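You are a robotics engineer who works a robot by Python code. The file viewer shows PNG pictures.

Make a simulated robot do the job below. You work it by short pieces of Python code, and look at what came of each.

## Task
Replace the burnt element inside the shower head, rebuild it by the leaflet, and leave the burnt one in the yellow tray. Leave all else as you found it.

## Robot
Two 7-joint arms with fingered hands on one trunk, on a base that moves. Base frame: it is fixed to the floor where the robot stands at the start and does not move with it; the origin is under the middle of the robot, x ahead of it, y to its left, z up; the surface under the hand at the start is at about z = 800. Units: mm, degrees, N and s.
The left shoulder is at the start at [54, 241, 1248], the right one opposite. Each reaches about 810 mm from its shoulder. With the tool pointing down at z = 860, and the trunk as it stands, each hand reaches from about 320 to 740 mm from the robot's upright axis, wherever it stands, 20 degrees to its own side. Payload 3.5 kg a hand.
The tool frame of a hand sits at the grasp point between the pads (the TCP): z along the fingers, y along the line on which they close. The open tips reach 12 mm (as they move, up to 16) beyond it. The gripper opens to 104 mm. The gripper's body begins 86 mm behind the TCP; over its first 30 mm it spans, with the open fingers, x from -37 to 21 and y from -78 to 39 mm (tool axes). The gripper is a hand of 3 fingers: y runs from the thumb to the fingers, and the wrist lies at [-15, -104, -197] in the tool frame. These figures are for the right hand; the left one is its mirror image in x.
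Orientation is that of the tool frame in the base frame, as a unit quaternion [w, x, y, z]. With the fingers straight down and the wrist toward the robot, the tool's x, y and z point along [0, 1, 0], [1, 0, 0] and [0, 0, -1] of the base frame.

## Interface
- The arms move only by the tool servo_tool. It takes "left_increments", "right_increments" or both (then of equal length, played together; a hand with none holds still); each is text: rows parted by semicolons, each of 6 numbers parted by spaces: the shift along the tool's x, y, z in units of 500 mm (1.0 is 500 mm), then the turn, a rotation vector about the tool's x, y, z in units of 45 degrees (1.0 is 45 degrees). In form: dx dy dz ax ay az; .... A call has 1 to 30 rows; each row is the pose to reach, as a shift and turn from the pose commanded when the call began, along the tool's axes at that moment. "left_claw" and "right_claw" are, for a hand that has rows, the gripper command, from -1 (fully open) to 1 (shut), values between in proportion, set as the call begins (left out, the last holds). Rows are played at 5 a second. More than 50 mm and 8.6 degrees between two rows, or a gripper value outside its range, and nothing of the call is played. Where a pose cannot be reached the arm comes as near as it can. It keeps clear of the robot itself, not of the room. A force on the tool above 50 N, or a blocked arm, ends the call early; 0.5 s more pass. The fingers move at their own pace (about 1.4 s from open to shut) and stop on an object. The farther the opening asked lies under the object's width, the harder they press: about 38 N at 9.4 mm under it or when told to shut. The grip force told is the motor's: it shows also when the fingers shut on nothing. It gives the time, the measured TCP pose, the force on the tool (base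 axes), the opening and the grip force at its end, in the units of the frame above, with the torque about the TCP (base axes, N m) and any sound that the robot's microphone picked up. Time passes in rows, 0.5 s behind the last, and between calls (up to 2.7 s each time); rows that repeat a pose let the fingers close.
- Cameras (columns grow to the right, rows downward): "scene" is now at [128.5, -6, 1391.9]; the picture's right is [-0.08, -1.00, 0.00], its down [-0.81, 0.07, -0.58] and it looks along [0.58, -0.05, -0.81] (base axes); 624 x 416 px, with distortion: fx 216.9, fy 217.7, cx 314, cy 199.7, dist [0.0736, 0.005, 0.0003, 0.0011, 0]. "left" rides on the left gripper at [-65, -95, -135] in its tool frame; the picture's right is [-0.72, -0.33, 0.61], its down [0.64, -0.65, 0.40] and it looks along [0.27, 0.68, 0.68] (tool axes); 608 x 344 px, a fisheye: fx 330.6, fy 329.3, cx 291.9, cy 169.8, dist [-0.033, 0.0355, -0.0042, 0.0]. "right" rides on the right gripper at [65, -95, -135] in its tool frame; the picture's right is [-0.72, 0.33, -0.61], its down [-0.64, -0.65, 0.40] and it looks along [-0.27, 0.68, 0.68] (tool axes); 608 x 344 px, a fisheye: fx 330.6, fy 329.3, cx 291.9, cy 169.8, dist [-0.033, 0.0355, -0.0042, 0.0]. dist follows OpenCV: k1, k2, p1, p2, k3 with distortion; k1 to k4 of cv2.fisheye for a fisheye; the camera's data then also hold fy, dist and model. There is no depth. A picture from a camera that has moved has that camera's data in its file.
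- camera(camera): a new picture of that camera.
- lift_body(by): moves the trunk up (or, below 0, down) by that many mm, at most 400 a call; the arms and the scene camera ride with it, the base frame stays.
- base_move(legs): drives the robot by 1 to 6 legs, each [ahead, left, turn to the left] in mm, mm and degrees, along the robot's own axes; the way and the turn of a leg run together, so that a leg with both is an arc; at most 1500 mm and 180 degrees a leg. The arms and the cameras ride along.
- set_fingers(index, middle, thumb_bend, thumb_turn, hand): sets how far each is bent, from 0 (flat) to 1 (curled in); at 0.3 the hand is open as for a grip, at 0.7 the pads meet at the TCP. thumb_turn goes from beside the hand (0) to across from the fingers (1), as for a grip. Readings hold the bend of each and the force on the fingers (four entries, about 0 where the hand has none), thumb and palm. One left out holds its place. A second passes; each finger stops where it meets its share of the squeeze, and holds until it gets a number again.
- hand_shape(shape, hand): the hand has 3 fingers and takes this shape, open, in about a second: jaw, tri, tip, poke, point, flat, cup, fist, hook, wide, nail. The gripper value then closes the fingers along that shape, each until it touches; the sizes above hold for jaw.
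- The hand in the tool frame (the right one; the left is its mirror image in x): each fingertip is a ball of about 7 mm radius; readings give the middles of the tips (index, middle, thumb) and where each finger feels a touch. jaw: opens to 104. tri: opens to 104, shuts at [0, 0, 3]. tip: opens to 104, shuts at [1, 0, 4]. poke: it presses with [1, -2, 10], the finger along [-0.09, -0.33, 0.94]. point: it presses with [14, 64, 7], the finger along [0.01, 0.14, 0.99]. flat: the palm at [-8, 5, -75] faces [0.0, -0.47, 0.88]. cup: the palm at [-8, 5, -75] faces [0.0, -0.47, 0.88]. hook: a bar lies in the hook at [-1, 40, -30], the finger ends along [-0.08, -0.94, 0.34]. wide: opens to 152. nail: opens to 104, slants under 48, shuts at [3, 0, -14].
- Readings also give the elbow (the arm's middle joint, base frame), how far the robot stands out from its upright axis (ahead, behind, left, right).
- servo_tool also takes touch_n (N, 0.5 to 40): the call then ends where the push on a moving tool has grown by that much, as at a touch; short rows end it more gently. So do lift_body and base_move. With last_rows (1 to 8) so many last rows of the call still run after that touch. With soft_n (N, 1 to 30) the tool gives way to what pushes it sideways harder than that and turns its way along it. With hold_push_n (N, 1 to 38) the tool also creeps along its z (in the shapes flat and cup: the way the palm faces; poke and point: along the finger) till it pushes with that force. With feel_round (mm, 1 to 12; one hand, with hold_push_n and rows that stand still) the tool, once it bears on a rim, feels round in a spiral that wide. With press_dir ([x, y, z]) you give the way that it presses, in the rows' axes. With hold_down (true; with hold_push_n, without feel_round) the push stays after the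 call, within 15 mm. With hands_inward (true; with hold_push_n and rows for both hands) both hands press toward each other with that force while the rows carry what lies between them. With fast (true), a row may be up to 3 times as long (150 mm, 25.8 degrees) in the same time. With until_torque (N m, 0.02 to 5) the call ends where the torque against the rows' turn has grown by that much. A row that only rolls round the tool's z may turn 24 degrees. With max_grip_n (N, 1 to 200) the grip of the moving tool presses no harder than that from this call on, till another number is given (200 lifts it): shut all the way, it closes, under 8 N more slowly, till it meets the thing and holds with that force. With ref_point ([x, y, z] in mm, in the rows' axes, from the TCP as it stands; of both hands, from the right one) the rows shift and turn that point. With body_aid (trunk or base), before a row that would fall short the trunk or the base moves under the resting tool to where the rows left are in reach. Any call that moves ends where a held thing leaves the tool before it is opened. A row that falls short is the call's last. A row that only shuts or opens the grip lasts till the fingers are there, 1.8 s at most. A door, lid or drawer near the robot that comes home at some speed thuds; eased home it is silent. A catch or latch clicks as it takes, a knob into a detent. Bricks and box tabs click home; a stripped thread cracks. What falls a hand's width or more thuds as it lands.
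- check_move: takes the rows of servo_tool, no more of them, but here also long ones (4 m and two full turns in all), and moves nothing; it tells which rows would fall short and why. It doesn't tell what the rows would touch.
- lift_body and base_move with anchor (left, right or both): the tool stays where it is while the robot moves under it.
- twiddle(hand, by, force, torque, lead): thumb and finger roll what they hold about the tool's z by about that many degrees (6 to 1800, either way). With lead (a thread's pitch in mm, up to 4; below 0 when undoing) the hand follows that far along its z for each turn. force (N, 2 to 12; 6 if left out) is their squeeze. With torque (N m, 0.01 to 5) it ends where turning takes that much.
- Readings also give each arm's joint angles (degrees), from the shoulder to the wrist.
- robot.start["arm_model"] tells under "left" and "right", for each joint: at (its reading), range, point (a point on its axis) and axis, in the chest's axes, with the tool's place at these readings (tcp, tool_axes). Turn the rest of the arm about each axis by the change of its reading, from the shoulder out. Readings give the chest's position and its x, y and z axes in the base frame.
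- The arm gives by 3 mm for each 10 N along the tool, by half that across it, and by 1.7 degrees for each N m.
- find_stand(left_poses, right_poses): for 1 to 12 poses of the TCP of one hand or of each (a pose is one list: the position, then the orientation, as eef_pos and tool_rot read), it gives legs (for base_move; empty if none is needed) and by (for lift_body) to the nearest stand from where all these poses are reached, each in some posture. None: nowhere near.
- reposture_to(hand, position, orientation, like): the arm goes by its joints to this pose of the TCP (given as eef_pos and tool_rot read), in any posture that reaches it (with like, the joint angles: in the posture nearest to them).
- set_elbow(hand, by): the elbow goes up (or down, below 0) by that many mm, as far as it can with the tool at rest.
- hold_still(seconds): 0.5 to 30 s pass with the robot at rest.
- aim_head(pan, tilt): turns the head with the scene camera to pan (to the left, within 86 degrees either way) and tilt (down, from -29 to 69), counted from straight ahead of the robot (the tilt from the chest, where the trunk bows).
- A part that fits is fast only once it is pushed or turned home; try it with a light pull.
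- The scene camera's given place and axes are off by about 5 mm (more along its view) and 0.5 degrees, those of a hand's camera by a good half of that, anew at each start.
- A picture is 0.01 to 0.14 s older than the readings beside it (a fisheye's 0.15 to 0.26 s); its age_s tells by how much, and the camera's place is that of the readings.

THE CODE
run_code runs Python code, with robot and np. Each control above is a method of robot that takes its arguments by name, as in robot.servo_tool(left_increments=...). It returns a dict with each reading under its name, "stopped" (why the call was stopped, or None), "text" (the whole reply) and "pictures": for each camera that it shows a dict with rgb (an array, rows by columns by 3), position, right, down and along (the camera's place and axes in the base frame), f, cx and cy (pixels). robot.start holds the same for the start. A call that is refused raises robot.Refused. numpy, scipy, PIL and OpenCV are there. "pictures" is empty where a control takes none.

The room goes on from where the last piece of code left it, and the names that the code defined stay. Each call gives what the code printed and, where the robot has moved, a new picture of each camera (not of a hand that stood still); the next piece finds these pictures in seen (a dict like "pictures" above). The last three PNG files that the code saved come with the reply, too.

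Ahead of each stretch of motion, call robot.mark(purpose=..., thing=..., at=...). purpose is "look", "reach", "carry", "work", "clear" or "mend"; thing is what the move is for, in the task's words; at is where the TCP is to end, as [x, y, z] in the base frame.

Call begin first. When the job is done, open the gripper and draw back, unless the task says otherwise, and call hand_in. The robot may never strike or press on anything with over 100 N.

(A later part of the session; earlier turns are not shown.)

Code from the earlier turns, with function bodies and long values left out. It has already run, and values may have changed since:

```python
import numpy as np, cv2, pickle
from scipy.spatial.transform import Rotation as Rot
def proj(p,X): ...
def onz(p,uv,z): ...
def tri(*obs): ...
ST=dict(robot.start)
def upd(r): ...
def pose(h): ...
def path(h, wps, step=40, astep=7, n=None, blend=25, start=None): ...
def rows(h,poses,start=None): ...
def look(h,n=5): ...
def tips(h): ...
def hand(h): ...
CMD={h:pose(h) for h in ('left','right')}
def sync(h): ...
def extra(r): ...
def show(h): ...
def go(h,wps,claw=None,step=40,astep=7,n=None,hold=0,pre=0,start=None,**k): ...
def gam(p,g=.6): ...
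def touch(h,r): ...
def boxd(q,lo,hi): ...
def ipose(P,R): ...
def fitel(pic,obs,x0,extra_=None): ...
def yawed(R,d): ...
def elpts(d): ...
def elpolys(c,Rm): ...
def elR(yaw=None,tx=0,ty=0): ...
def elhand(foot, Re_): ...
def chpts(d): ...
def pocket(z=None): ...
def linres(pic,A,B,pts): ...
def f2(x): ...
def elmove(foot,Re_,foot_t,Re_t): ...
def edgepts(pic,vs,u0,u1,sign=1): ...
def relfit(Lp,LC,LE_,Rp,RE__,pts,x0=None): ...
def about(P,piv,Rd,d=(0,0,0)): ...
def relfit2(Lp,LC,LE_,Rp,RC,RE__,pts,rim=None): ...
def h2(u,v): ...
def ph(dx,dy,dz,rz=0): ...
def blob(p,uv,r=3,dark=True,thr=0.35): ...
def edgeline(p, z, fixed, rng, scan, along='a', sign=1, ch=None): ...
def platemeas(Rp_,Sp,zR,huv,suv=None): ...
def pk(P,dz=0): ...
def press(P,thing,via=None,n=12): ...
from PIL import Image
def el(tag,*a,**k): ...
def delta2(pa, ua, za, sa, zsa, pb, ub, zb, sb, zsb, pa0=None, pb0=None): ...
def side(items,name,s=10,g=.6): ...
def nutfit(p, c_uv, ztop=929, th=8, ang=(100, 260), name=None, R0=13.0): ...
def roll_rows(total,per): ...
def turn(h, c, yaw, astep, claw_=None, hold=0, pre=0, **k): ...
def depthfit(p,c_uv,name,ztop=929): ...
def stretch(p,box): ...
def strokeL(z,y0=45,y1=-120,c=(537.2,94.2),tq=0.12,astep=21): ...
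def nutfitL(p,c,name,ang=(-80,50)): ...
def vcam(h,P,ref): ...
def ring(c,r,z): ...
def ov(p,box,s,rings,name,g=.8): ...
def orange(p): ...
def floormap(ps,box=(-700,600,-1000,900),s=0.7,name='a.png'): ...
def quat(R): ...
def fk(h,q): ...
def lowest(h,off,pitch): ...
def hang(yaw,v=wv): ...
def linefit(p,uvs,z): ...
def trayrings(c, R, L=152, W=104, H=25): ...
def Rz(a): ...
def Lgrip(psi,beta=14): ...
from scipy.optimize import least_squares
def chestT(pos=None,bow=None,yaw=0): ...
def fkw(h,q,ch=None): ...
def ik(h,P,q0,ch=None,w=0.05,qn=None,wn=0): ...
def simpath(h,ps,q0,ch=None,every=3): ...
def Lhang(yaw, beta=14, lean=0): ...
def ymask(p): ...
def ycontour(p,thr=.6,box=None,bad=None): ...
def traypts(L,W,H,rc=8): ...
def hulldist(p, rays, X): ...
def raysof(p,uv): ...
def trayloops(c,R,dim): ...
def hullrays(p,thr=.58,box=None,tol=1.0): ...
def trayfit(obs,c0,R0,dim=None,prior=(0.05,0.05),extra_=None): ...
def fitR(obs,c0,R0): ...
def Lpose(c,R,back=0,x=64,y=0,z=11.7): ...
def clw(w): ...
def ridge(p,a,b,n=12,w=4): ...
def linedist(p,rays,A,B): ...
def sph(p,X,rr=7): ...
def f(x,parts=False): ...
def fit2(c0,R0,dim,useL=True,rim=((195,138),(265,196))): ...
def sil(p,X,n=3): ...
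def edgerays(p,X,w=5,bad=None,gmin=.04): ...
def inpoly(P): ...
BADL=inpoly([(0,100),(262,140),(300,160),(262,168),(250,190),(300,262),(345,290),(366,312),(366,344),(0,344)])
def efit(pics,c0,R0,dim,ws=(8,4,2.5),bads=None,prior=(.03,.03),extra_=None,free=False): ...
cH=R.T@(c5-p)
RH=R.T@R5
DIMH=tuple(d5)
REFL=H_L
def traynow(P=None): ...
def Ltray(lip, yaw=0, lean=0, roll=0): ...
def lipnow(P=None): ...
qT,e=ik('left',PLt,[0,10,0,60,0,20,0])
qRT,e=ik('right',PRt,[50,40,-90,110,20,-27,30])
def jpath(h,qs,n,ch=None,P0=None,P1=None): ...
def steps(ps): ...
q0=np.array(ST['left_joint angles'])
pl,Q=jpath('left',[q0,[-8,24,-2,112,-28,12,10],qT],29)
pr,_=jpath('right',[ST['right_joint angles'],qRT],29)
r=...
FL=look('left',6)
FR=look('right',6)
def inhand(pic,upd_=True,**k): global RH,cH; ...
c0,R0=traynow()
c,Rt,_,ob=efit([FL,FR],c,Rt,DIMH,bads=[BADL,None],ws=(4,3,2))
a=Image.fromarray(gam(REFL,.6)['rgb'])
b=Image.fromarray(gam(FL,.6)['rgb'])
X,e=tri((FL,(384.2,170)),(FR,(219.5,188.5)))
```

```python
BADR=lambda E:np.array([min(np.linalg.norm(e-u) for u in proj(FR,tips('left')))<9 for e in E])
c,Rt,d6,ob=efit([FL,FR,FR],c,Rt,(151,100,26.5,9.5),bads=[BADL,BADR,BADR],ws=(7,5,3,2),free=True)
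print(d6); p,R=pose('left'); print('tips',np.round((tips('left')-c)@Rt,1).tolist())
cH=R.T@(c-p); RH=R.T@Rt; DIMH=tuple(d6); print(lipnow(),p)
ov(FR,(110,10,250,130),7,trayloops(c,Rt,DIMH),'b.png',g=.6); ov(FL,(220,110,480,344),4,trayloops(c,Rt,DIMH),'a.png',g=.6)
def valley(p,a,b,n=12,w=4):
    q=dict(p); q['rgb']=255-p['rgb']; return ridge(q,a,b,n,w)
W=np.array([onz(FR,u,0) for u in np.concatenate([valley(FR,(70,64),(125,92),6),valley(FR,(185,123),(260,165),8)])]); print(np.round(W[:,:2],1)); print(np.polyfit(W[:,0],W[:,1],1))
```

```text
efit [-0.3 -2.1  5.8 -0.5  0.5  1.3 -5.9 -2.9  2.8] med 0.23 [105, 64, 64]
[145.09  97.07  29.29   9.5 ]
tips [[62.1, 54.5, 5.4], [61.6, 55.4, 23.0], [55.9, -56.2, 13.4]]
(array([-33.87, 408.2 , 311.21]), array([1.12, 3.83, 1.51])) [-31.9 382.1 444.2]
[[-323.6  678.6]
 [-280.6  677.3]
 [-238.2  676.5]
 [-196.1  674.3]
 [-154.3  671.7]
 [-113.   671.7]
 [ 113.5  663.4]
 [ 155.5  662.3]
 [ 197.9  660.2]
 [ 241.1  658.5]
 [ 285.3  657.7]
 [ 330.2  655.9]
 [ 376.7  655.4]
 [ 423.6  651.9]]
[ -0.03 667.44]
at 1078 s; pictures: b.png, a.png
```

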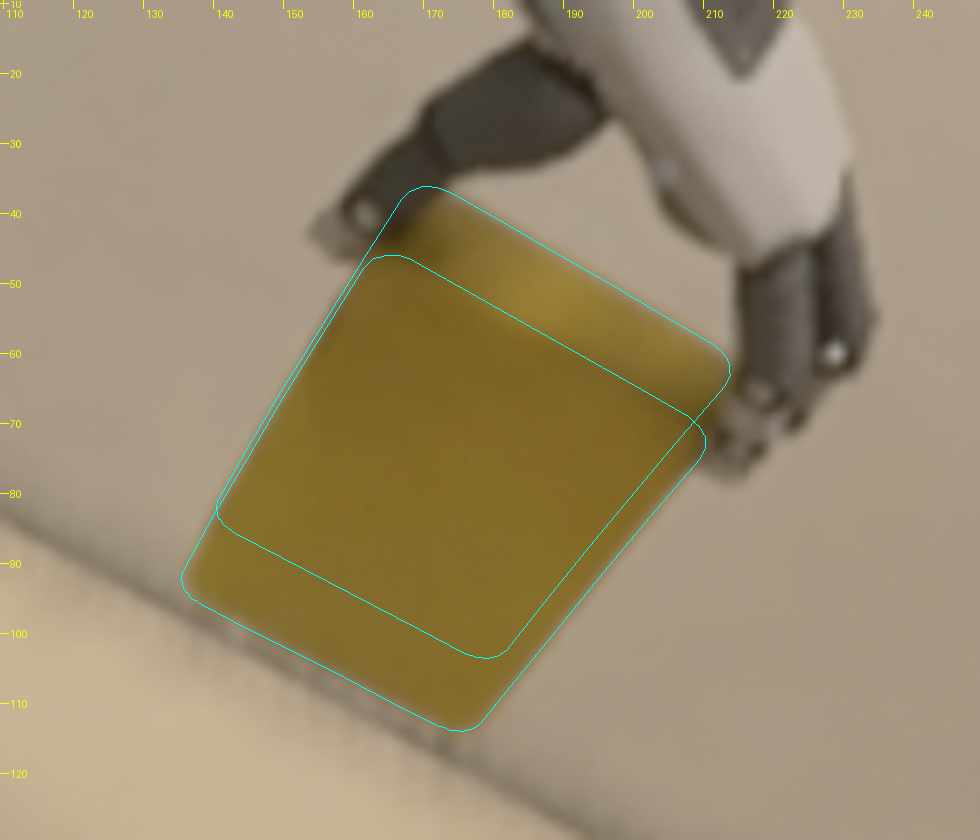

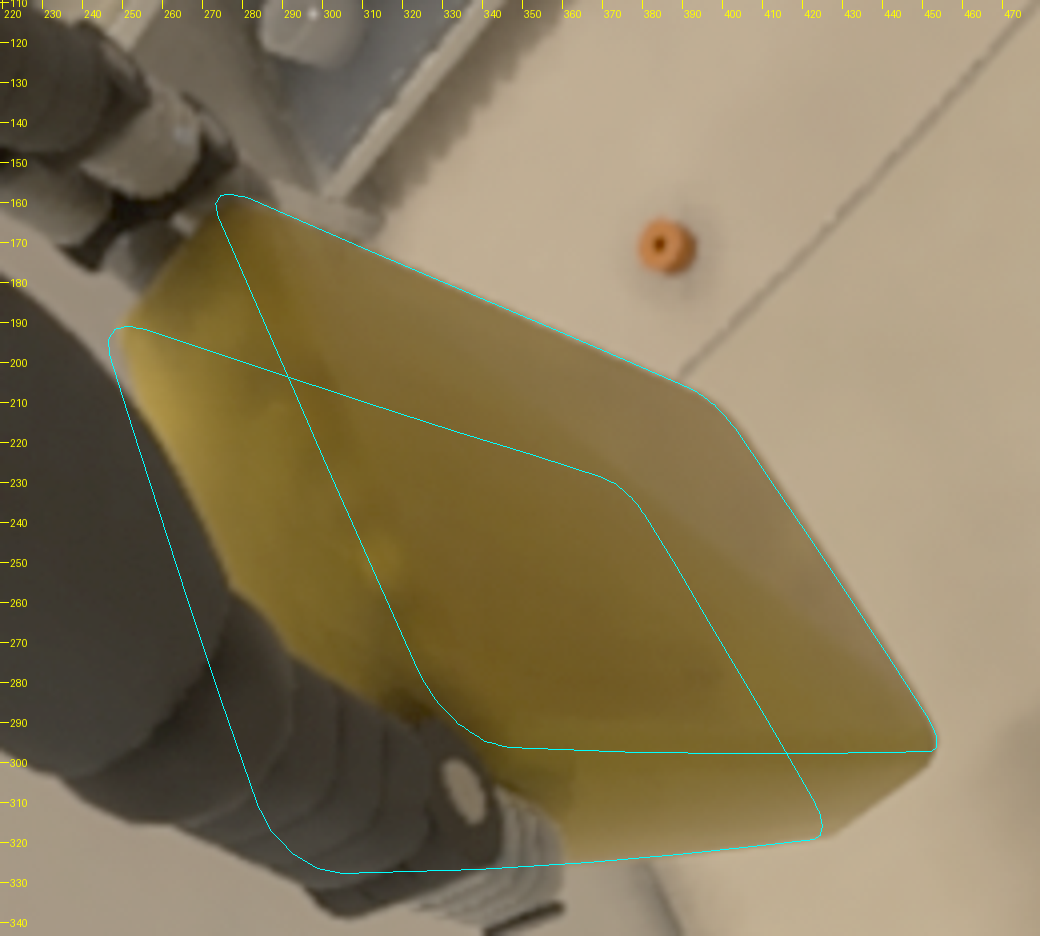

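```python
robot.mark(purpose='mend',thing='orange knob on the floor (trunk down)',at=[-32,382,197])
r=upd(robot.lift_body(by=-247)); print(r['text']); sync('left'); sync('right'); print(lipnow())
for h in ('left','right'): print(np.round(fkw(h,ST[h+'_joint angles'])[2]).tolist())
```

```text
clock: 1081.2
left_eef_pos: [-31.0, 381.8, 197.5]
left_tool_rot: [-0.082, 0.701, 0.702, 0.092]
left_contact_force: [0.9, 1.6, 0.2]
left_ft_torque: [-0.03, -0.05, 0.0]
left_gripper_width: 94.0
left_grip_force: 22.5
left_shape: wide
left_bend: [0.33, 0.32, 0.35, 0.98]
left_finger forces: [10.8, 9.7, 0.0, 0.0, 20.1, 0.1]
left_fingertips: [[-5.9, 56.7, 1.1], [11.3, 57.2, 4.8], [-1.0, -54.8, 3.1]]
left_touch: [[-6.9, 53.1, -10.6], [11.1, 52.1, 5.8], [-0.6, -46.3, -12.8]]
left_joint angles: [-6.2, -2.7, 13.3, 70.0, -11.2, 4.0, -3.8]
left_elbow: [-272.1, 294.7, 632.1]
right_eef_pos: [16.9, -6.3, 413.0]
right_tool_rot: [0.007, 0.173, 0.984, 0.045]
right_contact_force: [-0.3, -1.0, -0.1]
right_ft_torque: [-0.03, 0.0, -0.03]
right_gripper_width: 24.5
right_grip_force: 0.0
right_shape: jaw
right_bend: [0.61, 0.6, 0.61, 1.0]
right_finger forces: [0.1, 0.0, 0.0, 0.1, 0.1, 0.0]
right_fingertips: [[6.8, 19.2, 4.5], [-10.5, 19.3, 4.4], [0.5, -20.7, 2.4]]
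right_joint angles: [34.5, 47.6, -73.1, 123.7, 14.4, -37.2, 6.9]
right_elbow: [-90.4, -381.4, 678.2]
trunk travel left (down, up): [0.0, 754.0]
robot x, y, heading: [-313.9, 63.7, -0.1]
stands out: [367.0, 240.0, 340.0, 513.0]
chest position: [-140.9, 62.3, 908.3]
chest axes: [[0.8822, 0.0, -0.4709], [0.0, 1.0, 0.0], [0.4709, 0.0, 0.8822]]
head pan, tilt: [7.9, 25.0]
(array([-32.97, 407.9 ,  64.51]), array([1.12, 3.83, 1.51]))
[[-123.0, 236.0, 899.0], [-123.0, 303.0, 899.0], [-174.0, 299.0, 824.0], [-270.0, 295.0, 634.0], [-243.0, 309.0, 545.0], [-138.0, 347.0, 393.0], [-104.0, 358.0, 351.0]]
[[-123.0, -111.0, 899.0], [-123.0, -178.0, 899.0], [-116.0, -245.0, 838.0], [-90.0, -382.0, 678.0], [-59.0, -305.0, 634.0], [-9.0, -126.0, 599.0], [4.0, -91.0, 559.0]]
at 1081 s; pictures: scene, right, left
```

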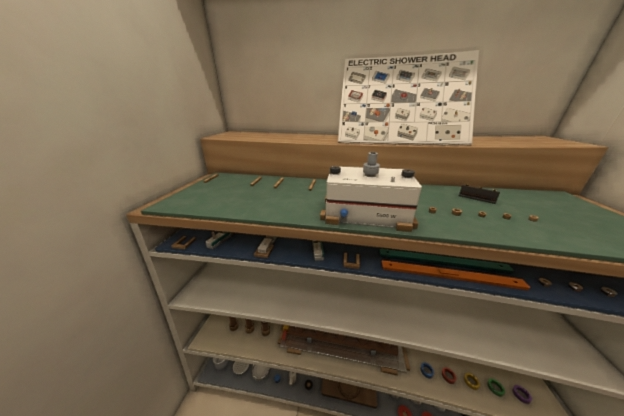

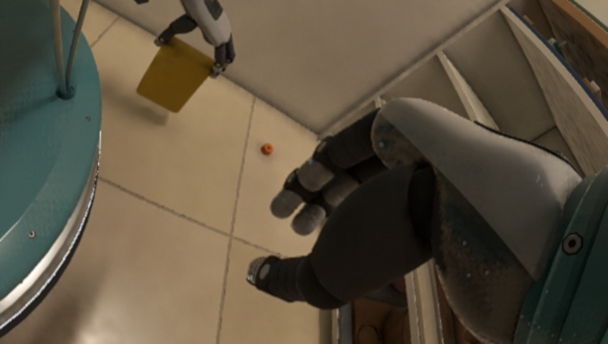

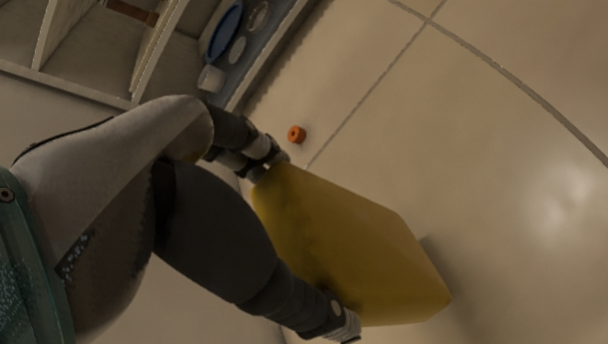

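```python
robot.mark(purpose='mend',thing='orange knob on the floor (drive up to it)',at=[205,477,197])
r=upd(robot.base_move(legs=[[232,94,0]])); extra(r); sync('left'); sync('right'); show('left'); touch('left',r)
print(ST['robot x, y, heading'],ST['stands out'],lipnow())
r=upd(robot.aim_head(pan=45,tilt=55))
FL=look('left',4); FR=look('right',4); print(orange(FL),orange(FR))
for nm,P in (('start',[Ltray((280,420,50),20),Ltray((285,420,8),20)]),('push',[Ltray((280,420,50),20),Ltray((285,420,8),20),Ltray((211,627,8),20)])):
    r=robot.check_move(left_increments=rows('left',path('left',P,30,6))); print(nm,r['text'][:300])
```

```text
left p [196.7 477.4 198.7] ypr [ 0.32  0.69 14.14] F [-0.5, 0.0, -0.2] T [-0.03, 0.01, 0.01] w 94.0 g 22.3 | t 1083.2
    ['left_touch: [[-6.6, 53.2, -9.7], [10.4, 51.9, 4.3], [-0.9, -46.9, -13.5]]']
[-81.2, 154.3, 0.1] [367.0, 240.0, 340.0, 513.0] (array([194.29, 503.48,  65.71]), array([1.46, 3.83, 1.63]))
[(array([415., 190.]), 485)] [(array([178., 138.]), 125)]
start every row is in reach
left fingertips at the last pose, as now bent (base frame): [[344.0, 418.0, 142.0], [337.0, 434.0, 142.0], [236.0, 387.0, 137.0]]
push every row is in reach
left fingertips at the last pose, as now bent (base frame): [[270.0, 625.0, 142.0], [264.0, 641.0, 142.0], [162.0, 594.0, 137.0]]
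at 1085 s; pictures: scene, right, left
```

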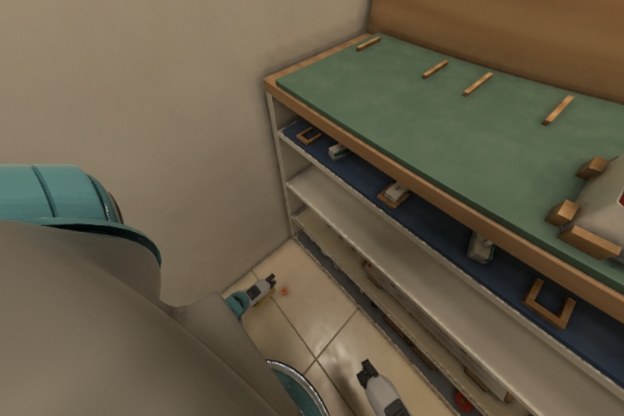

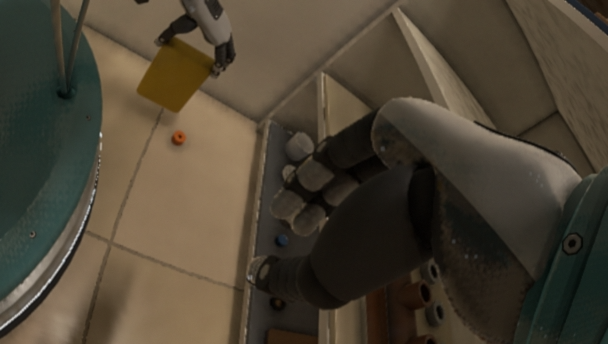

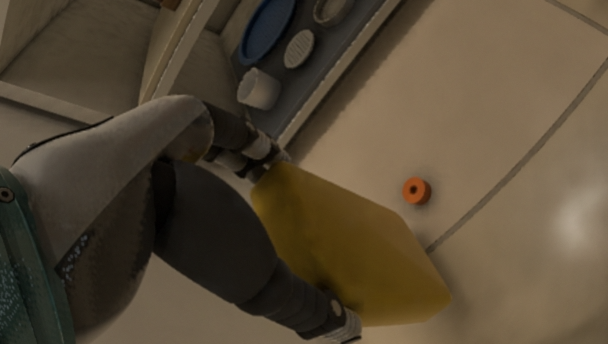

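```python
def omask(p):
    a=cv2.GaussianBlur(p['rgb'].astype(np.float32),(0,0),0.5); return (a[...,0]-a[...,1])/(a[...,0]+8)
def cylpts(c,ax,rr=13,hh=22):
    ax=np.array(ax,float); ax/=np.linalg.norm(ax); a=np.cross(ax,[.1,.2,.97] if abs(ax[2])<.7 else [1,0,0]); a/=np.linalg.norm(a); b=np.cross(ax,a); t=np.linspace(0,2*np.pi,25)[:,None]
    C=rr*(a*np.cos(t)+b*np.sin(t)); return [c+C+ax*hh/2,c+C-ax*hh/2]
def ocontour(p,near,thr=.36,rad=30):
    k=4; u,v=int(near[0]),int(near[1]); x0,y0=max(u-rad,0),max(v-rad,0); s=omask(p)[y0:v+rad,x0:u+rad]
    m=(cv2.resize(s,None,fx=k,fy=k,interpolation=cv2.INTER_CUBIC)>thr).astype(np.uint8)
    cs,_=cv2.findContours(m,cv2.RETR_EXTERNAL,cv2.CHAIN_APPROX_NONE); c=max(cs,key=cv2.contourArea)[::4,0]
    return (c+.5)/k-.5+[x0,y0]
def knobfit(pics,c0,up=True,yaw0=0,name='k.png',thr=.36):
    ob=[(p,raysof(p,ocontour(p,proj(p,np.array(c0,float)),thr))) for p in pics]
    def un(x): return (np.array([x[0],x[1],11 if up else 13.]),[0,0,1] if up else Rz(x[2])@[1,0,0])
    def f(x):
        X=np.concatenate([q[:-1] for q in cylpts(*un(x))]); return np.concatenate([hulldist(p,r_,X)-x[3+i] for i,(p,r_) in enumerate(ob)]+[[(x[2]-yaw0)*.001],x[3:]*.5])
    s=least_squares(f,np.r_[c0[0],c0[1],yaw0,np.zeros(len(pics))],loss='cauchy',f_scale=1); c,ax=un(s.x); print(' knob',np.round(s.x,1),'med',np.median(np.abs(s.fun)).round(2))
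    ims=[]
    for p in pics:
        u=proj(p,c).round().astype(int); ov(p,(u[0]-30,u[1]-30,u[0]+30,u[1]+30),8,cylpts(c,ax),name,g=.6); ims.append(np.array(Image.open(name)))
    Image.fromarray(np.hstack(ims)).save(name); return c,s.x[2]
K,_=knobfit([FL],(270,465,11)); K2,_=knobfit([FR],(270,465,11)); K3,_=knobfit([FL,FR],(270,465,11))
robot.mark(purpose='mend',thing='orange knob on the floor (tray edge set beside it)',at=[345,462,140])
r=go('left',[Ltray((300,K[1]+18,52),-1,1),Ltray((345,K[1]+12,40),-2,0),Ltray((346,K[1]+12,16),-2,0)],step=22)
r=go('left',[Ltray((346,K[1]+12,-8),-2,0)],step=2,touch_n=2,hold=1,start=CMD['left']); print(lipnow(),ST['left_joint angles']); touch('left',r)
```

```text
knob [273.3 467.   -0.   -0.9] med 0.47
 knob [272.4 466.3   0.   -0.8] med 0.38
 knob [273.2 466.9  -0.   -0.9  -0.8] med 0.46
left p [341.9 460.6 149.6] ypr [-3.    2.57 10.54] F [-0.2, -1.3, 0.9] T [-0.02, -0.02, -0.04] w 94.6 g 22.0 | t 1087.1
left p [344.  462.3 140.3] ypr [-2.99  2.41 10.53] F [0.5, 0.1, 2.7] T [-0.01, 0.0, 0.01] w 99.8 g 21.7 | t 1089.1
   >> left hand out of reach, approached as far as the arm can: row 7 (row 7: the arm is stretched; short by 3.0 mm and 0.0 degrees) / stopped in row 8 (left hand): the force on the tool changed by as much as was asked; the commanded pose now lies on the row's line, as far along as the tool got
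(array([346.7 , 479.87,   5.93]), array([-1.9 ,  0.19, -0.02])) [33.4, 3.2, 12.0, 15.0, -9.8, 20.0, -7.7]
    ['left_touch: [[-6.7, 53.3, -8.8], [11.1, 52.0, 4.8], [-0.4, -47.1, -11.9]]']
at 1089 s; pictures: scene, left, k.png
```

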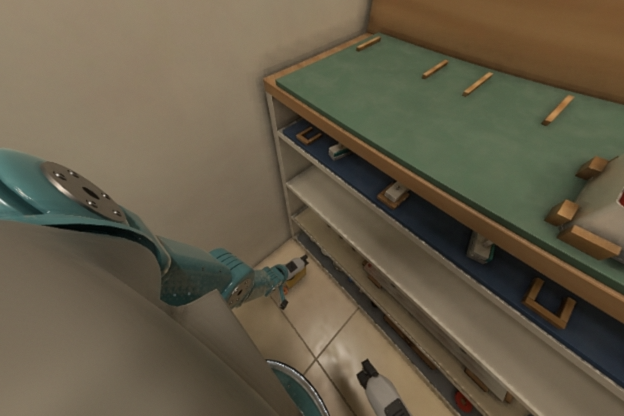

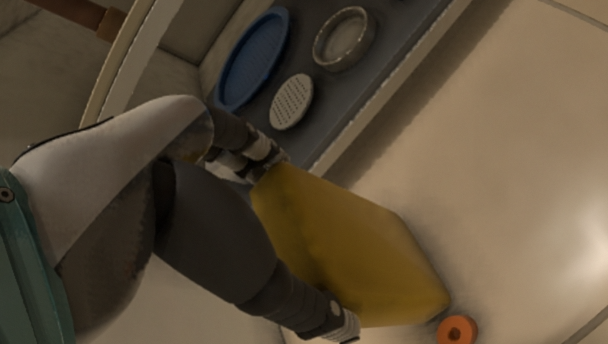

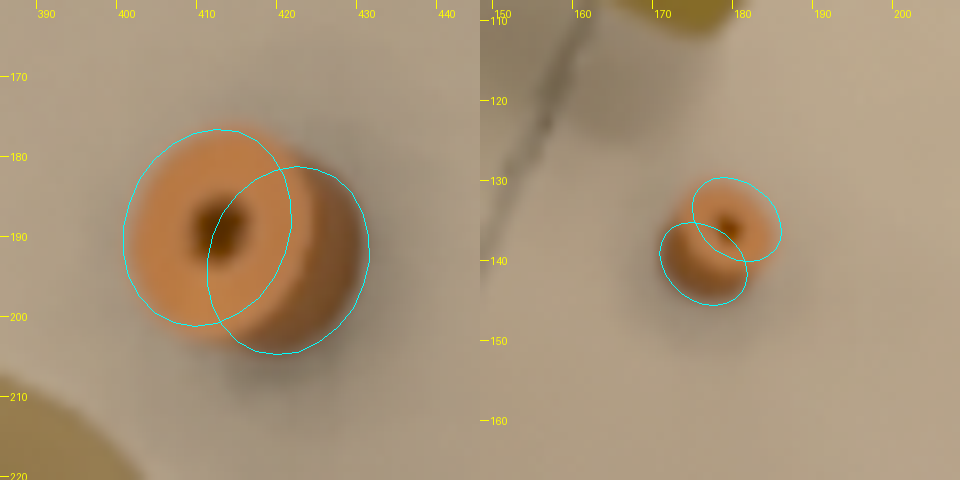

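```python
GL=look('left',6); GR=look('right',6)
def knobfit(pics,c0,up=True,yaw0=0,name='k.png',thr=.36,free=False,bads=None,sc=8):
    ob=[]
    for i,p in enumerate(pics):
        uv=ocontour(p,proj(p,np.array(c0,float)),thr,rad=36); uv=uv[(uv[:,1]<341)]
        R_=raysof(p,uv); d=hulldist(p,R_,p['position']+R_*100); k=d>-.6
        if bads and bads[i]: k&=~bads[i](uv)
        ob.append((p,R_[k]))
    def un(x):
        rr,hh=(KD[0]+x[3],KD[1]+x[4]) if free else KD
        return (np.array([x[0],x[1],hh/2 if up else rr]),[0,0,1] if up else Rz(x[2])@[1,0,0],rr,hh)
    def f(x):
        X=np.concatenate([q[:-1] for q in cylpts(*un(x))]); return np.concatenate([hulldist(p,r_,X+[*x[6+2*i:8+2*i],0])-x[5] for i,(p,r_) in enumerate(ob)]+[[(x[2]-yaw0)*.001],x[3:5]*.01,[x[5]*2],x[6:]*.3])
    s=least_squares(f,np.r_[c0[0],c0[1],yaw0,np.zeros(3+2*len(pics))],loss='cauchy',f_scale=1); c,ax,rr,hh=un(s.x); print(' knob',np.round(s.x,1),'r,h',round(rr,1),round(hh,1),'med',np.median(np.abs(s.fun)).round(2))
    ims=[]
    for i,p in enumerate(pics):
        u=proj(p,c).round().astype(int); ov(p,(u[0]-30,u[1]-30,u[0]+30,u[1]+30),sc,cylpts(c+[*s.x[6+2*i:8+2*i],0],ax,rr,hh),name,g=.6); ims.append(np.array(Image.open(name)))
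    Image.fromarray(np.hstack(ims)).save(name); return c,s.x[2],(rr,hh)
KD=(13,22)
K,_,kd=knobfit([FL,GL,GR],K,free=True,sc=7)
c,Rt=traynow(); ov(GR,(140,100,260,200),8,trayloops(c,Rt,DIMH),'a.png',g=.6); ov(GL,(340,180,520,344),5,trayloops(c,Rt,DIMH),'b.png',g=.6)
```

```text
knob [274.5 468.6  -0.    0.9  -6.3  -0.5   1.   -0.6  -0.2  -0.4  -0.7   1.1] r,h 13.9 15.7 med 0.19
at 1089 s; pictures: k.png, a.png, b.png
```

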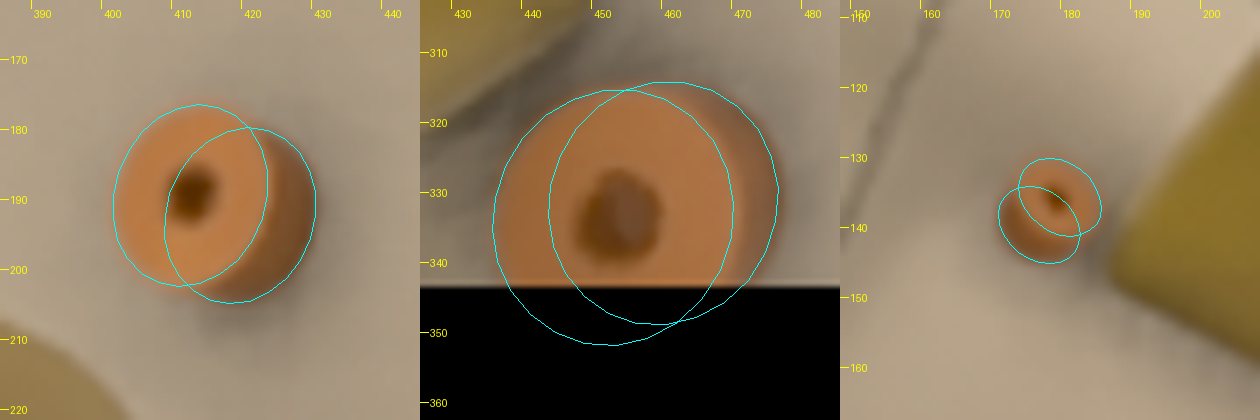

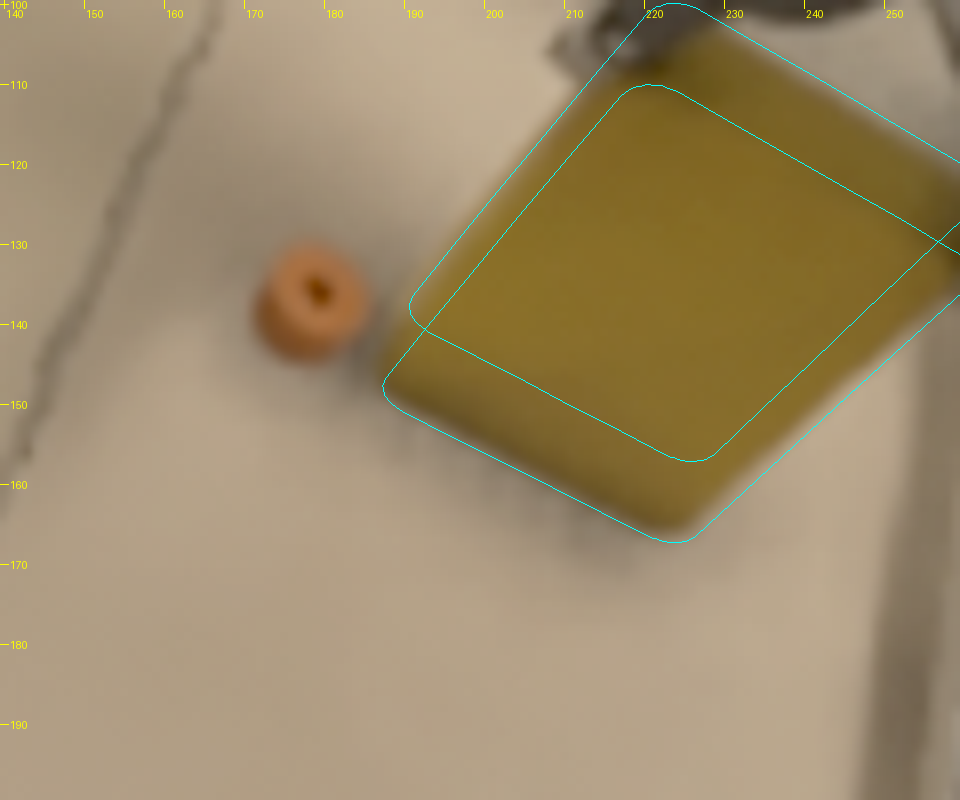

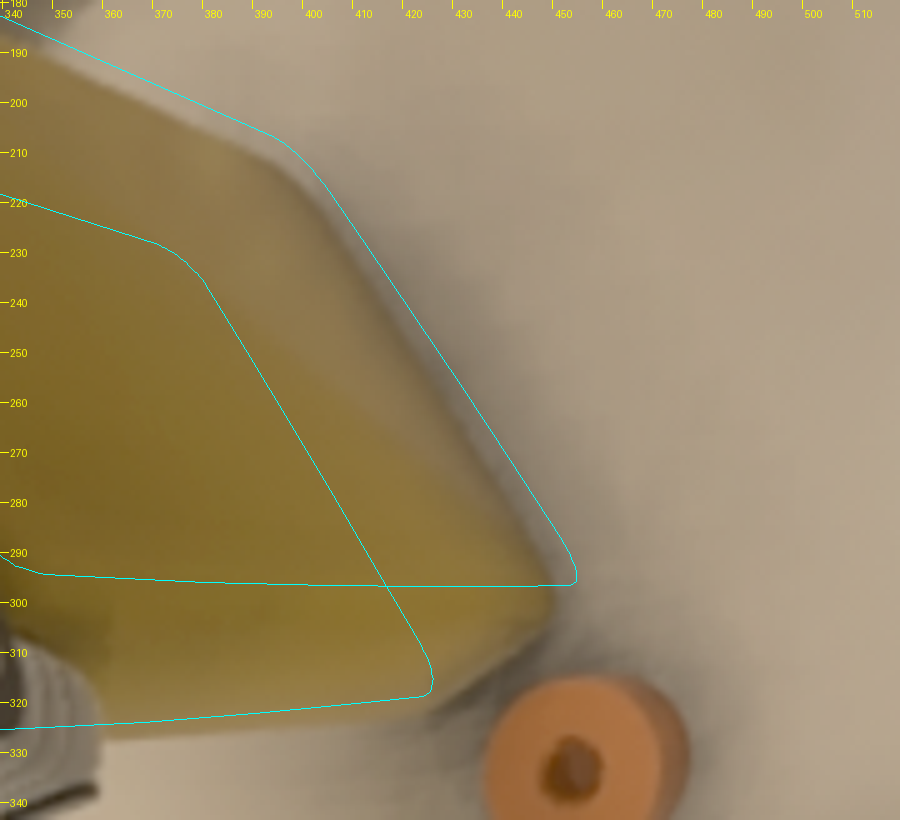

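```python
c,Rt=traynow(); dim=np.array([151,100,26.5,9.5])
def flat(c_,R_):
    Q=np.array([[-75.5,sy*50,z] for sy in(-1,1) for z in (0,26.5)]); return ((c_+Q@R_.T)[:,2]+.7)*w_
BADR=lambda E:np.array([min(np.linalg.norm(e-u) for u in proj(GR,tips('left')))<12 for e in E])
for w_ in (0,3):
    c6,R6,d6,ob=efit([GL,GR],c+[0,2,-3],Rt,dim,bads=[BADL,BADR],ws=(8,5,3,2),extra_=flat)
    M=R6@np.array([[0,0,1.],[1,0,0],[0,1,0]]); print(c6+R6@[-75.5,0,26.5],Rot.from_matrix(M).as_euler('ZXY',degrees=True),np.round((tips('left')-c6)@R6,1).tolist())
ov(GR,(170,80,290,190),8,trayloops(c6,R6,dim),'a.png',g=.6); ov(GL,(230,130,490,344),4,trayloops(c6,R6,dim),'b.png',g=.6)
```

```text
efit [-0.2  2.2 -1.3  2.3 -1.5 -0.8  0.   0.   0. ] med 0.27 [57, 54]
[348.76 484.28  -0.11] [-2.67  2.53 -1.41] [[64.9, 56.5, 4.6], [63.1, 56.6, 22.4], [61.9, -53.3, 12.2]]
 efit [-0.1  2.2 -1.3  2.  -0.8 -0.8  0.   0.   0. ] med 0.31 [60, 55]
[347.92 483.9   -0.29] [-2.67  2.25 -0.75] [[65.6, 55.7, 4.4], [63.9, 55.8, 22.1], [61.4, -54.0, 11.9]]
at 1089 s; pictures: a.png, b.png
```

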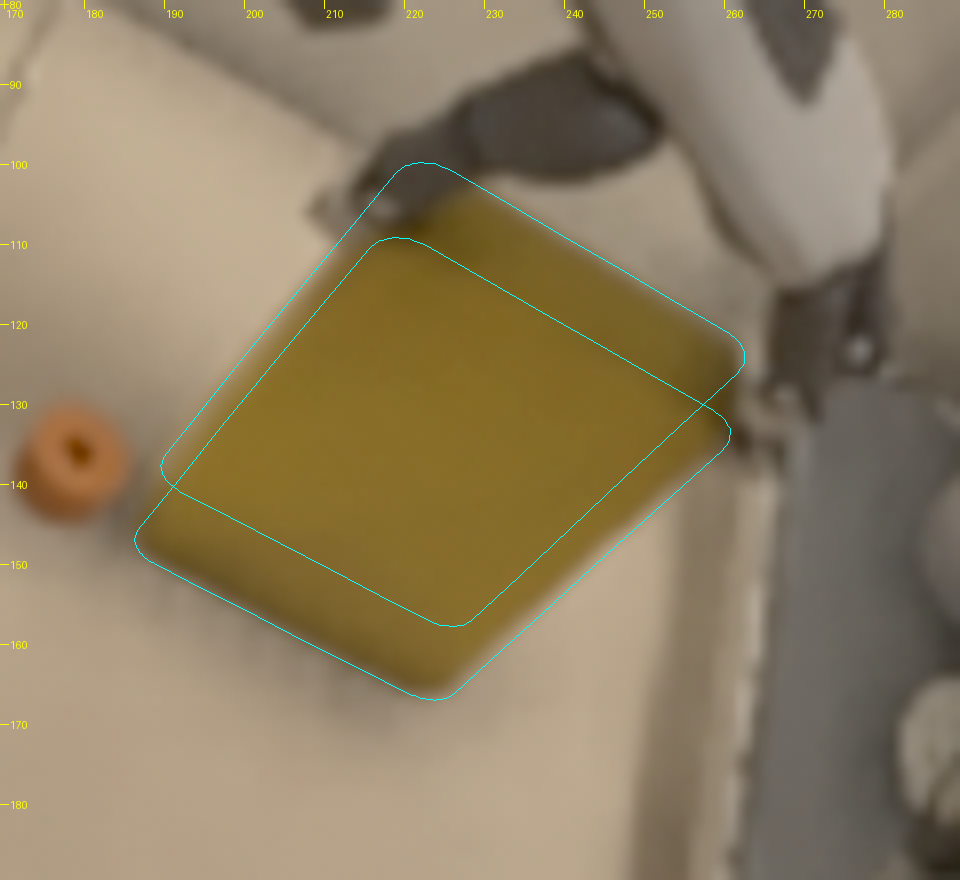

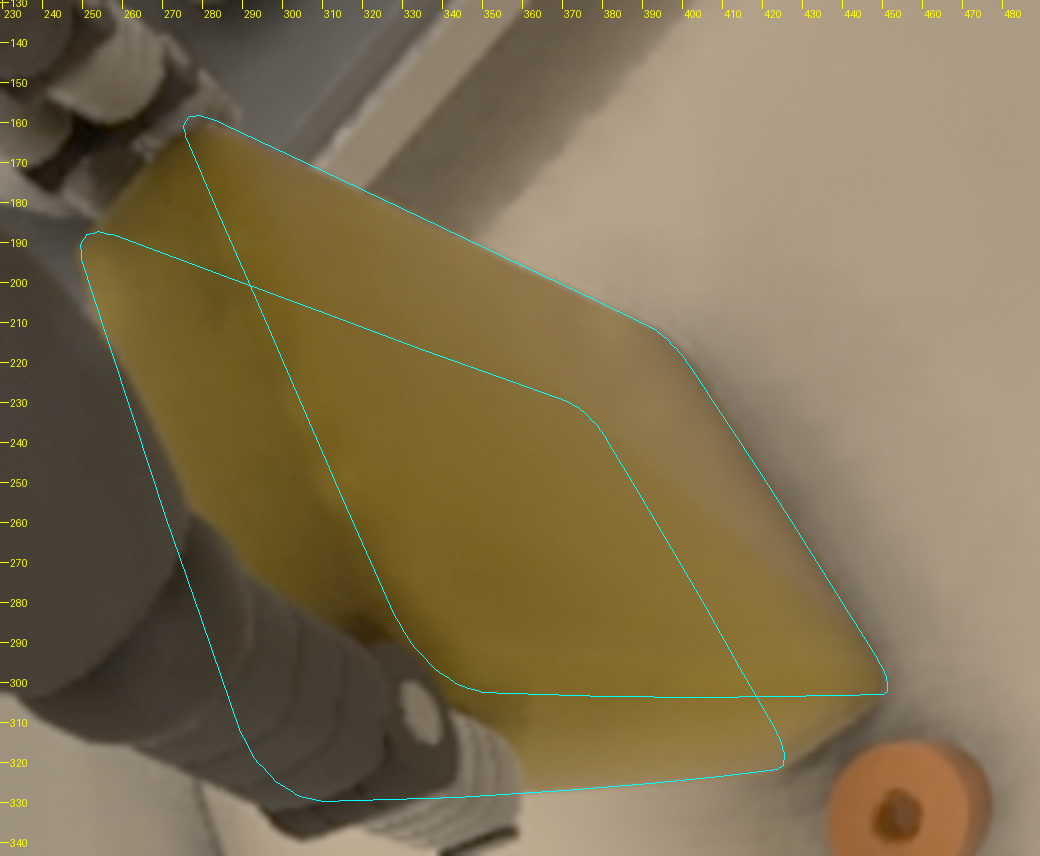

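```python
p,R=pose('left'); cH=R.T@(c6-p); RH=R.T@R6; DIMH=tuple(dim); KD=(13.6,16); print(ST['stands out'],fkw('left',ST['left_joint angles'])[2][5])
robot.mark(purpose='mend',thing='orange knob on the floor (tip it on its side)',at=[300,465,165])
r=go('left',[Ltray((347,483,7),-2,1),Ltray((343,481,12),-2,0)],step=4,astep=1.5,hold=3); touch('left',r); print(lipnow(),ST['stands out'],ST['left_joint angles'])
GL=look('left',4); GR=look('right',4)
def track(pl,pr=None,upd_=True):
    global cH,RH
    c0,R0=traynow(); p,R=pose('left'); piv=R0.T@(p-c0); l0=lipnow()
    bR=(lambda E:np.array([min(np.linalg.norm(e-u) for u in proj(pr,tips('left')))<12 for e in E]))
    c,Rt,_,ob=efit([pl]+([pr] if pr else []),c0,R0,DIMH,bads=[BADL,bR],extra_=lambda c_,R_:(c_+R_@piv-p)*1.5,ws=(10,5,3,2))
    cH0,RH0=cH,RH; cH=R.T@(c-p); RH=R.T@Rt; l=lipnow(); print('  lip',np.round(l[0],1),np.round(l[1],1),'moved',np.round(l[0]-l0[0],1),np.round(l[1]-l0[1],1))
    if not upd_: cH,RH=cH0,RH0
    return c,Rt
c,Rt=track(GL,None,False)
ov(GL,(340,180,520,344),5,trayloops(c,Rt,DIMH),'b.png',g=.6); ov(GR,(150,90,270,190),8,trayloops(c,Rt,DIMH),'a.png',g=.6)
```

```text
[499.0, 240.0, 334.0, 513.0] [228.92 446.19 331.5 ]
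left p [339.8 464.5 152.1] ypr [-2.39  1.62  7.99] F [-0.8, 0.1, 0.1] T [0.0, 0.01, -0.03] w 99.8 g 22.2 | t 1090.7
    ['left_touch: [[-6.9, 52.8, -8.2], [10.9, 52.2, 5.4], [-0.1, -46.6, -12.8]]']
(array([341.32, 479.96,  10.65]), array([-2.17, -0.29,  0.05])) [495.0, 240.0, 344.0, 513.0] [23.0, 5.0, 3.2, 36.8, -9.0, 7.3, 3.2]
 efit [-1.  -0.9 -0.1 -0.1  0.9 -0.1  0.   0.   0. ] med 0.19 [61]
  lip [339.2 479.   10.5] [-2.3 -0.4  0.9] moved [-2.1 -1.  -0.2] [-0.1 -0.1  0.9]
at 1091 s; pictures: scene, left, b.png, a.png
```

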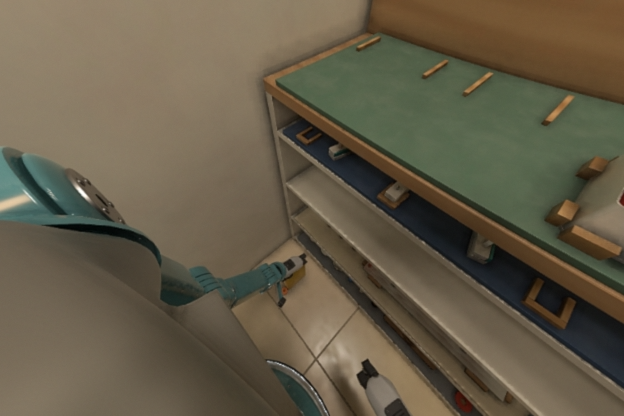

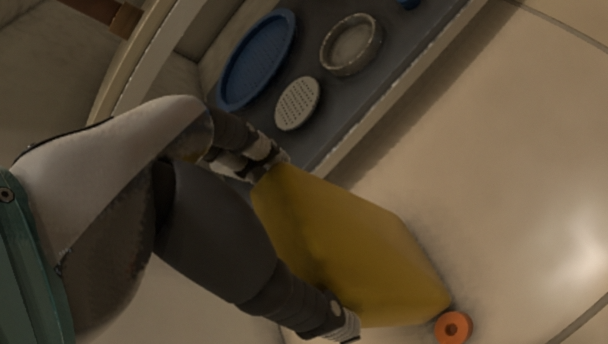

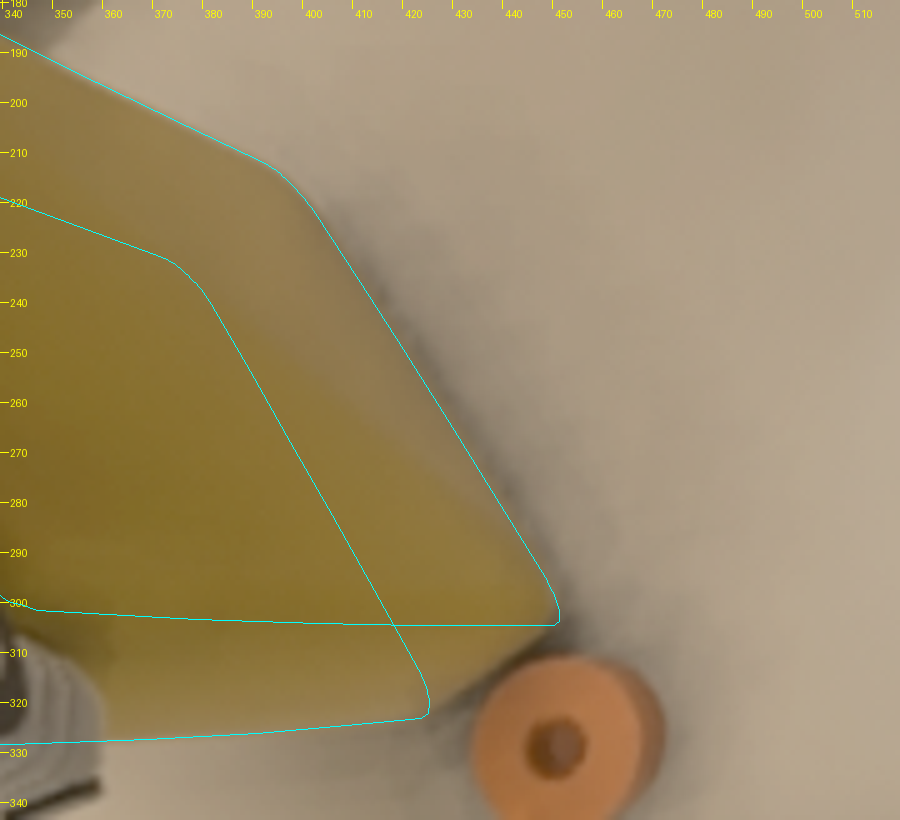

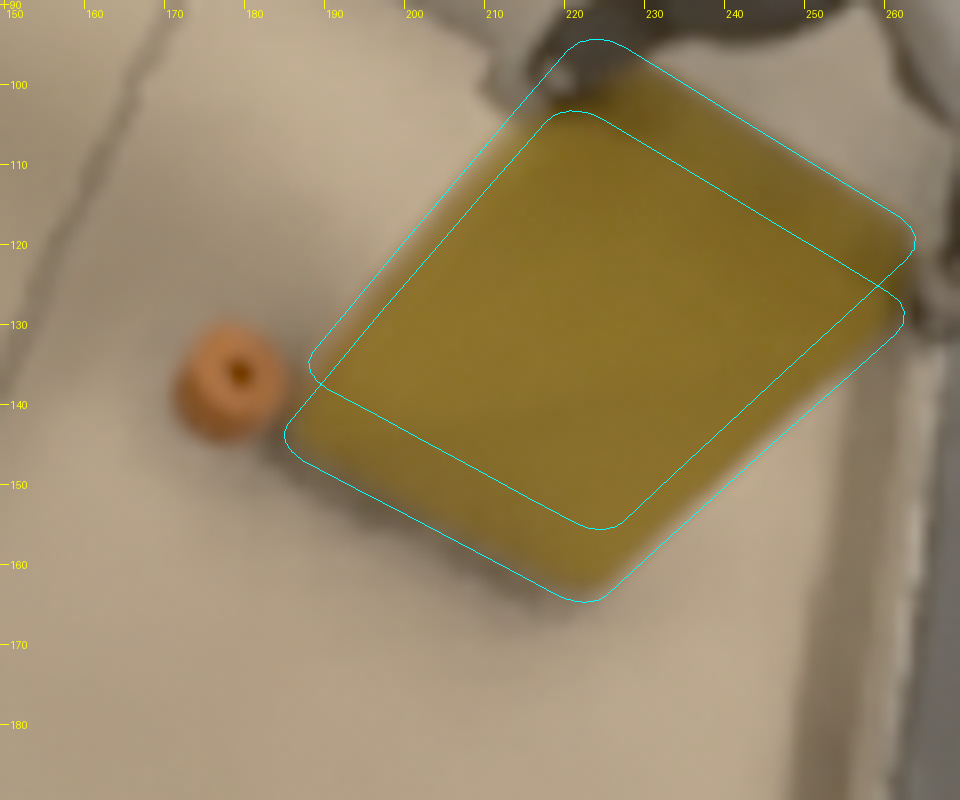

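```python
p,R=pose('left'); fw=Rz(-2)@[-1,0,0]; up=np.array([0,0,1.]); TP0=p.copy()
r=go('left',[(p+fw*4+up*.7,R),(p+fw*17+up*9.7,R)],step=2.5,hold=3,touch_n=5); print(pose('left')[0]-TP0,lipnow())
GL=look('left',4); GR=look('right',4)
side([(GL,(452,312),32),(GR,(176,136),20)],'a.png',s=9)
```

```text
left p [322.2 465.  162. ] ypr [-2.39  1.62  7.99] F [0.9, 1.1, -0.6] T [-0.01, -0.02, -0.03] w 94.8 g 21.9 | t 1093.3
[-17.6   0.5   9.9] (array([323.72, 480.46,  20.55]), array([-2.17, -0.29,  0.05]))
at 1093 s; pictures: scene, left, a1.png, a.png
```

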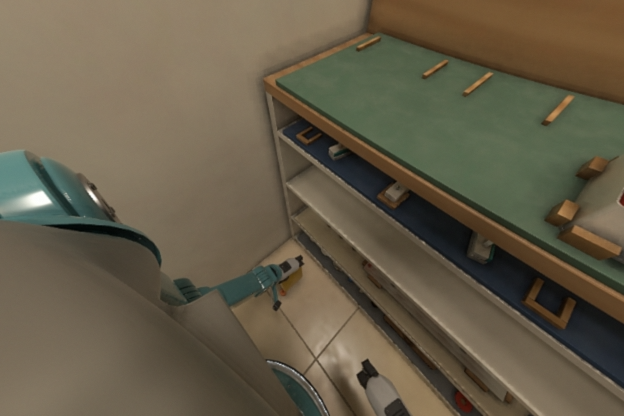

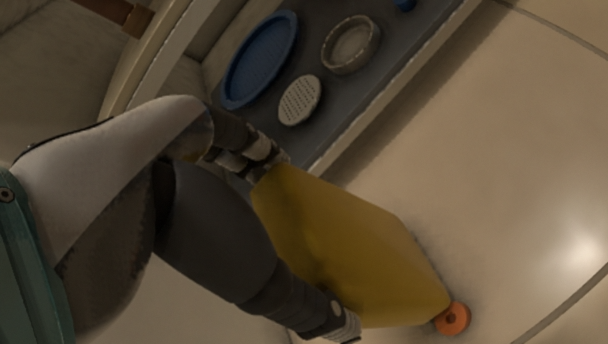

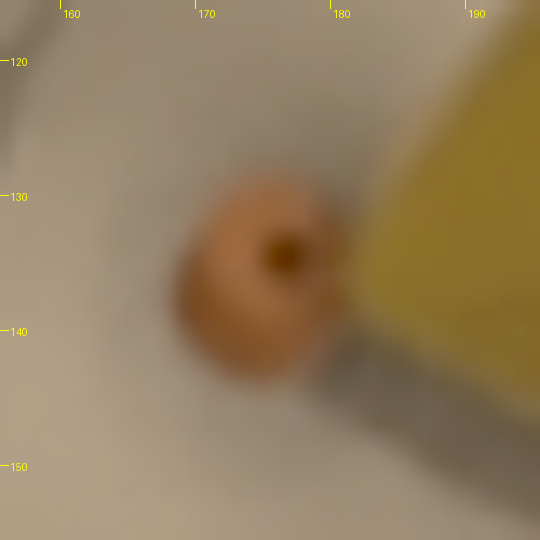

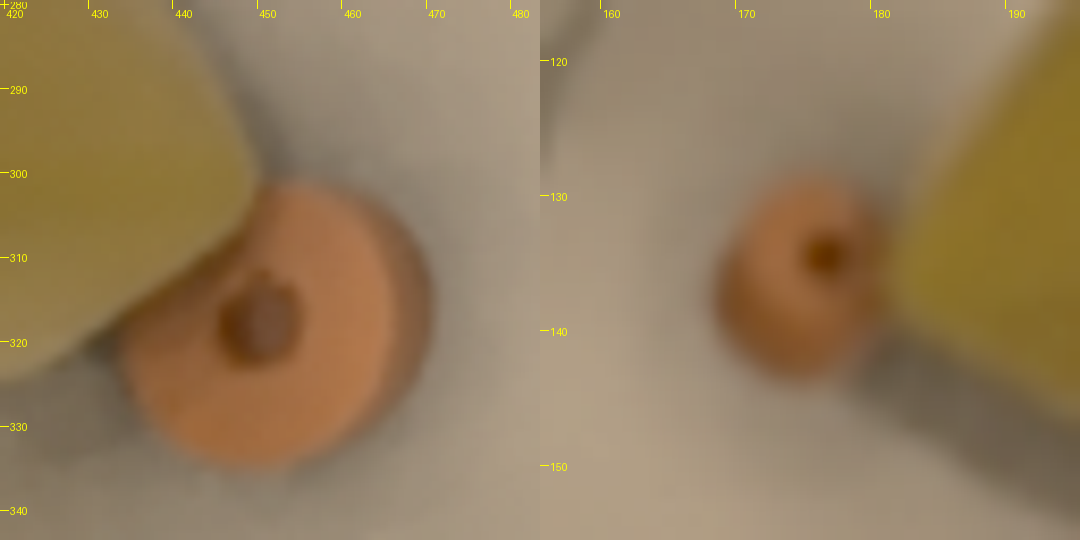

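```python
K0=K.copy()
def neartray(p,m=2.5):
    c,Rt=traynow(); X=c+traypts(*DIMH)@Rt.T
    return lambda uv:hulldist(p,raysof(p,uv),X)<m
K,_,kd=knobfit([GL,GR],K0+[-5,0,0],bads=[neartray(GL,4),neartray(GR,1.5)]); print(K-K0)
```

```text
knob [267.3 468.8  -0.   -0.   -0.   -0.3   0.6  -0.6  -0.6   0.6] r,h 13.6 16 med 0.18
[-7.11  0.25  0.15]
at 1093 s; pictures: k.png
```

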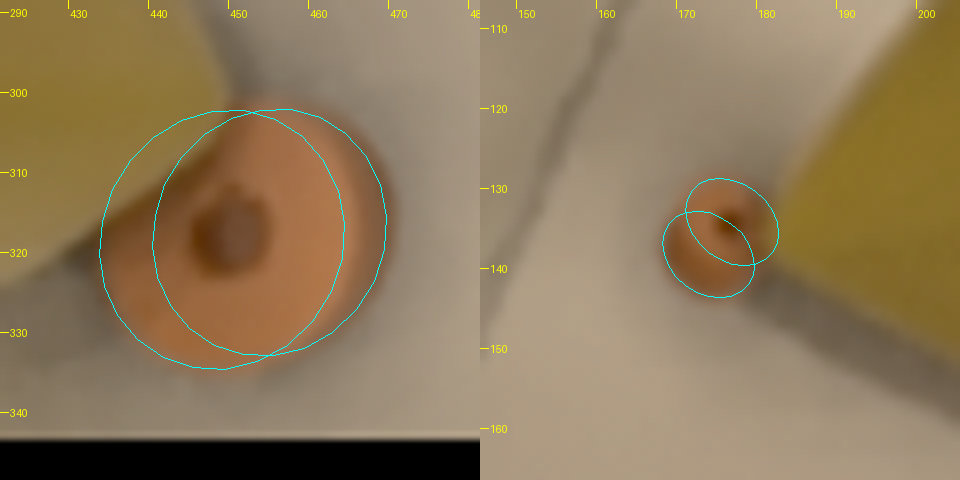

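```python
p,R=pose('left')
xe=K[0]+13.6-3.8            # where the tray's edge is to land
tx=xe+49; print(tx)
r=go('left',[(np.array([tx,p[1]+1,p[2]-1]),R)],step=3,hold=2); print(lipnow())
GL=look('left',3); c,Rt=track(GL,None,False); K,_,kd=knobfit([GL],K,bads=[neartray(GL,4)])
print('edge',c+Rt@[-75.5,-50,13],'knob side',K[0]+13.6)
```

```text
326.1472768479708
left p [326.6 465.9 162.2] ypr [-2.39  1.62  7.99] F [0.2, -0.7, 0.2] T [0.02, 0.01, -0.02] w 94.8 g 22.1 | t 1094.2
(array([328.12, 481.36,  20.75]), array([-2.17, -0.29,  0.05]))
 efit [-0.9  0.3  1.8  0.3  0.9  0.5  0.   0.   0. ] med 0.22 [64]
  lip [325.8 482.1  22.7] [-1.7 -0.   0.9] moved [-2.3  0.7  2. ] [0.5 0.3 0.9]
 knob [266.8 468.8  -0.   -0.    0.   -0.2  -0.    0. ] r,h 13.6 16 med 0.2
edge [275.48 470.05  23.57] knob side 280.3958020128236
at 1094 s; pictures: scene, left, k.png
```

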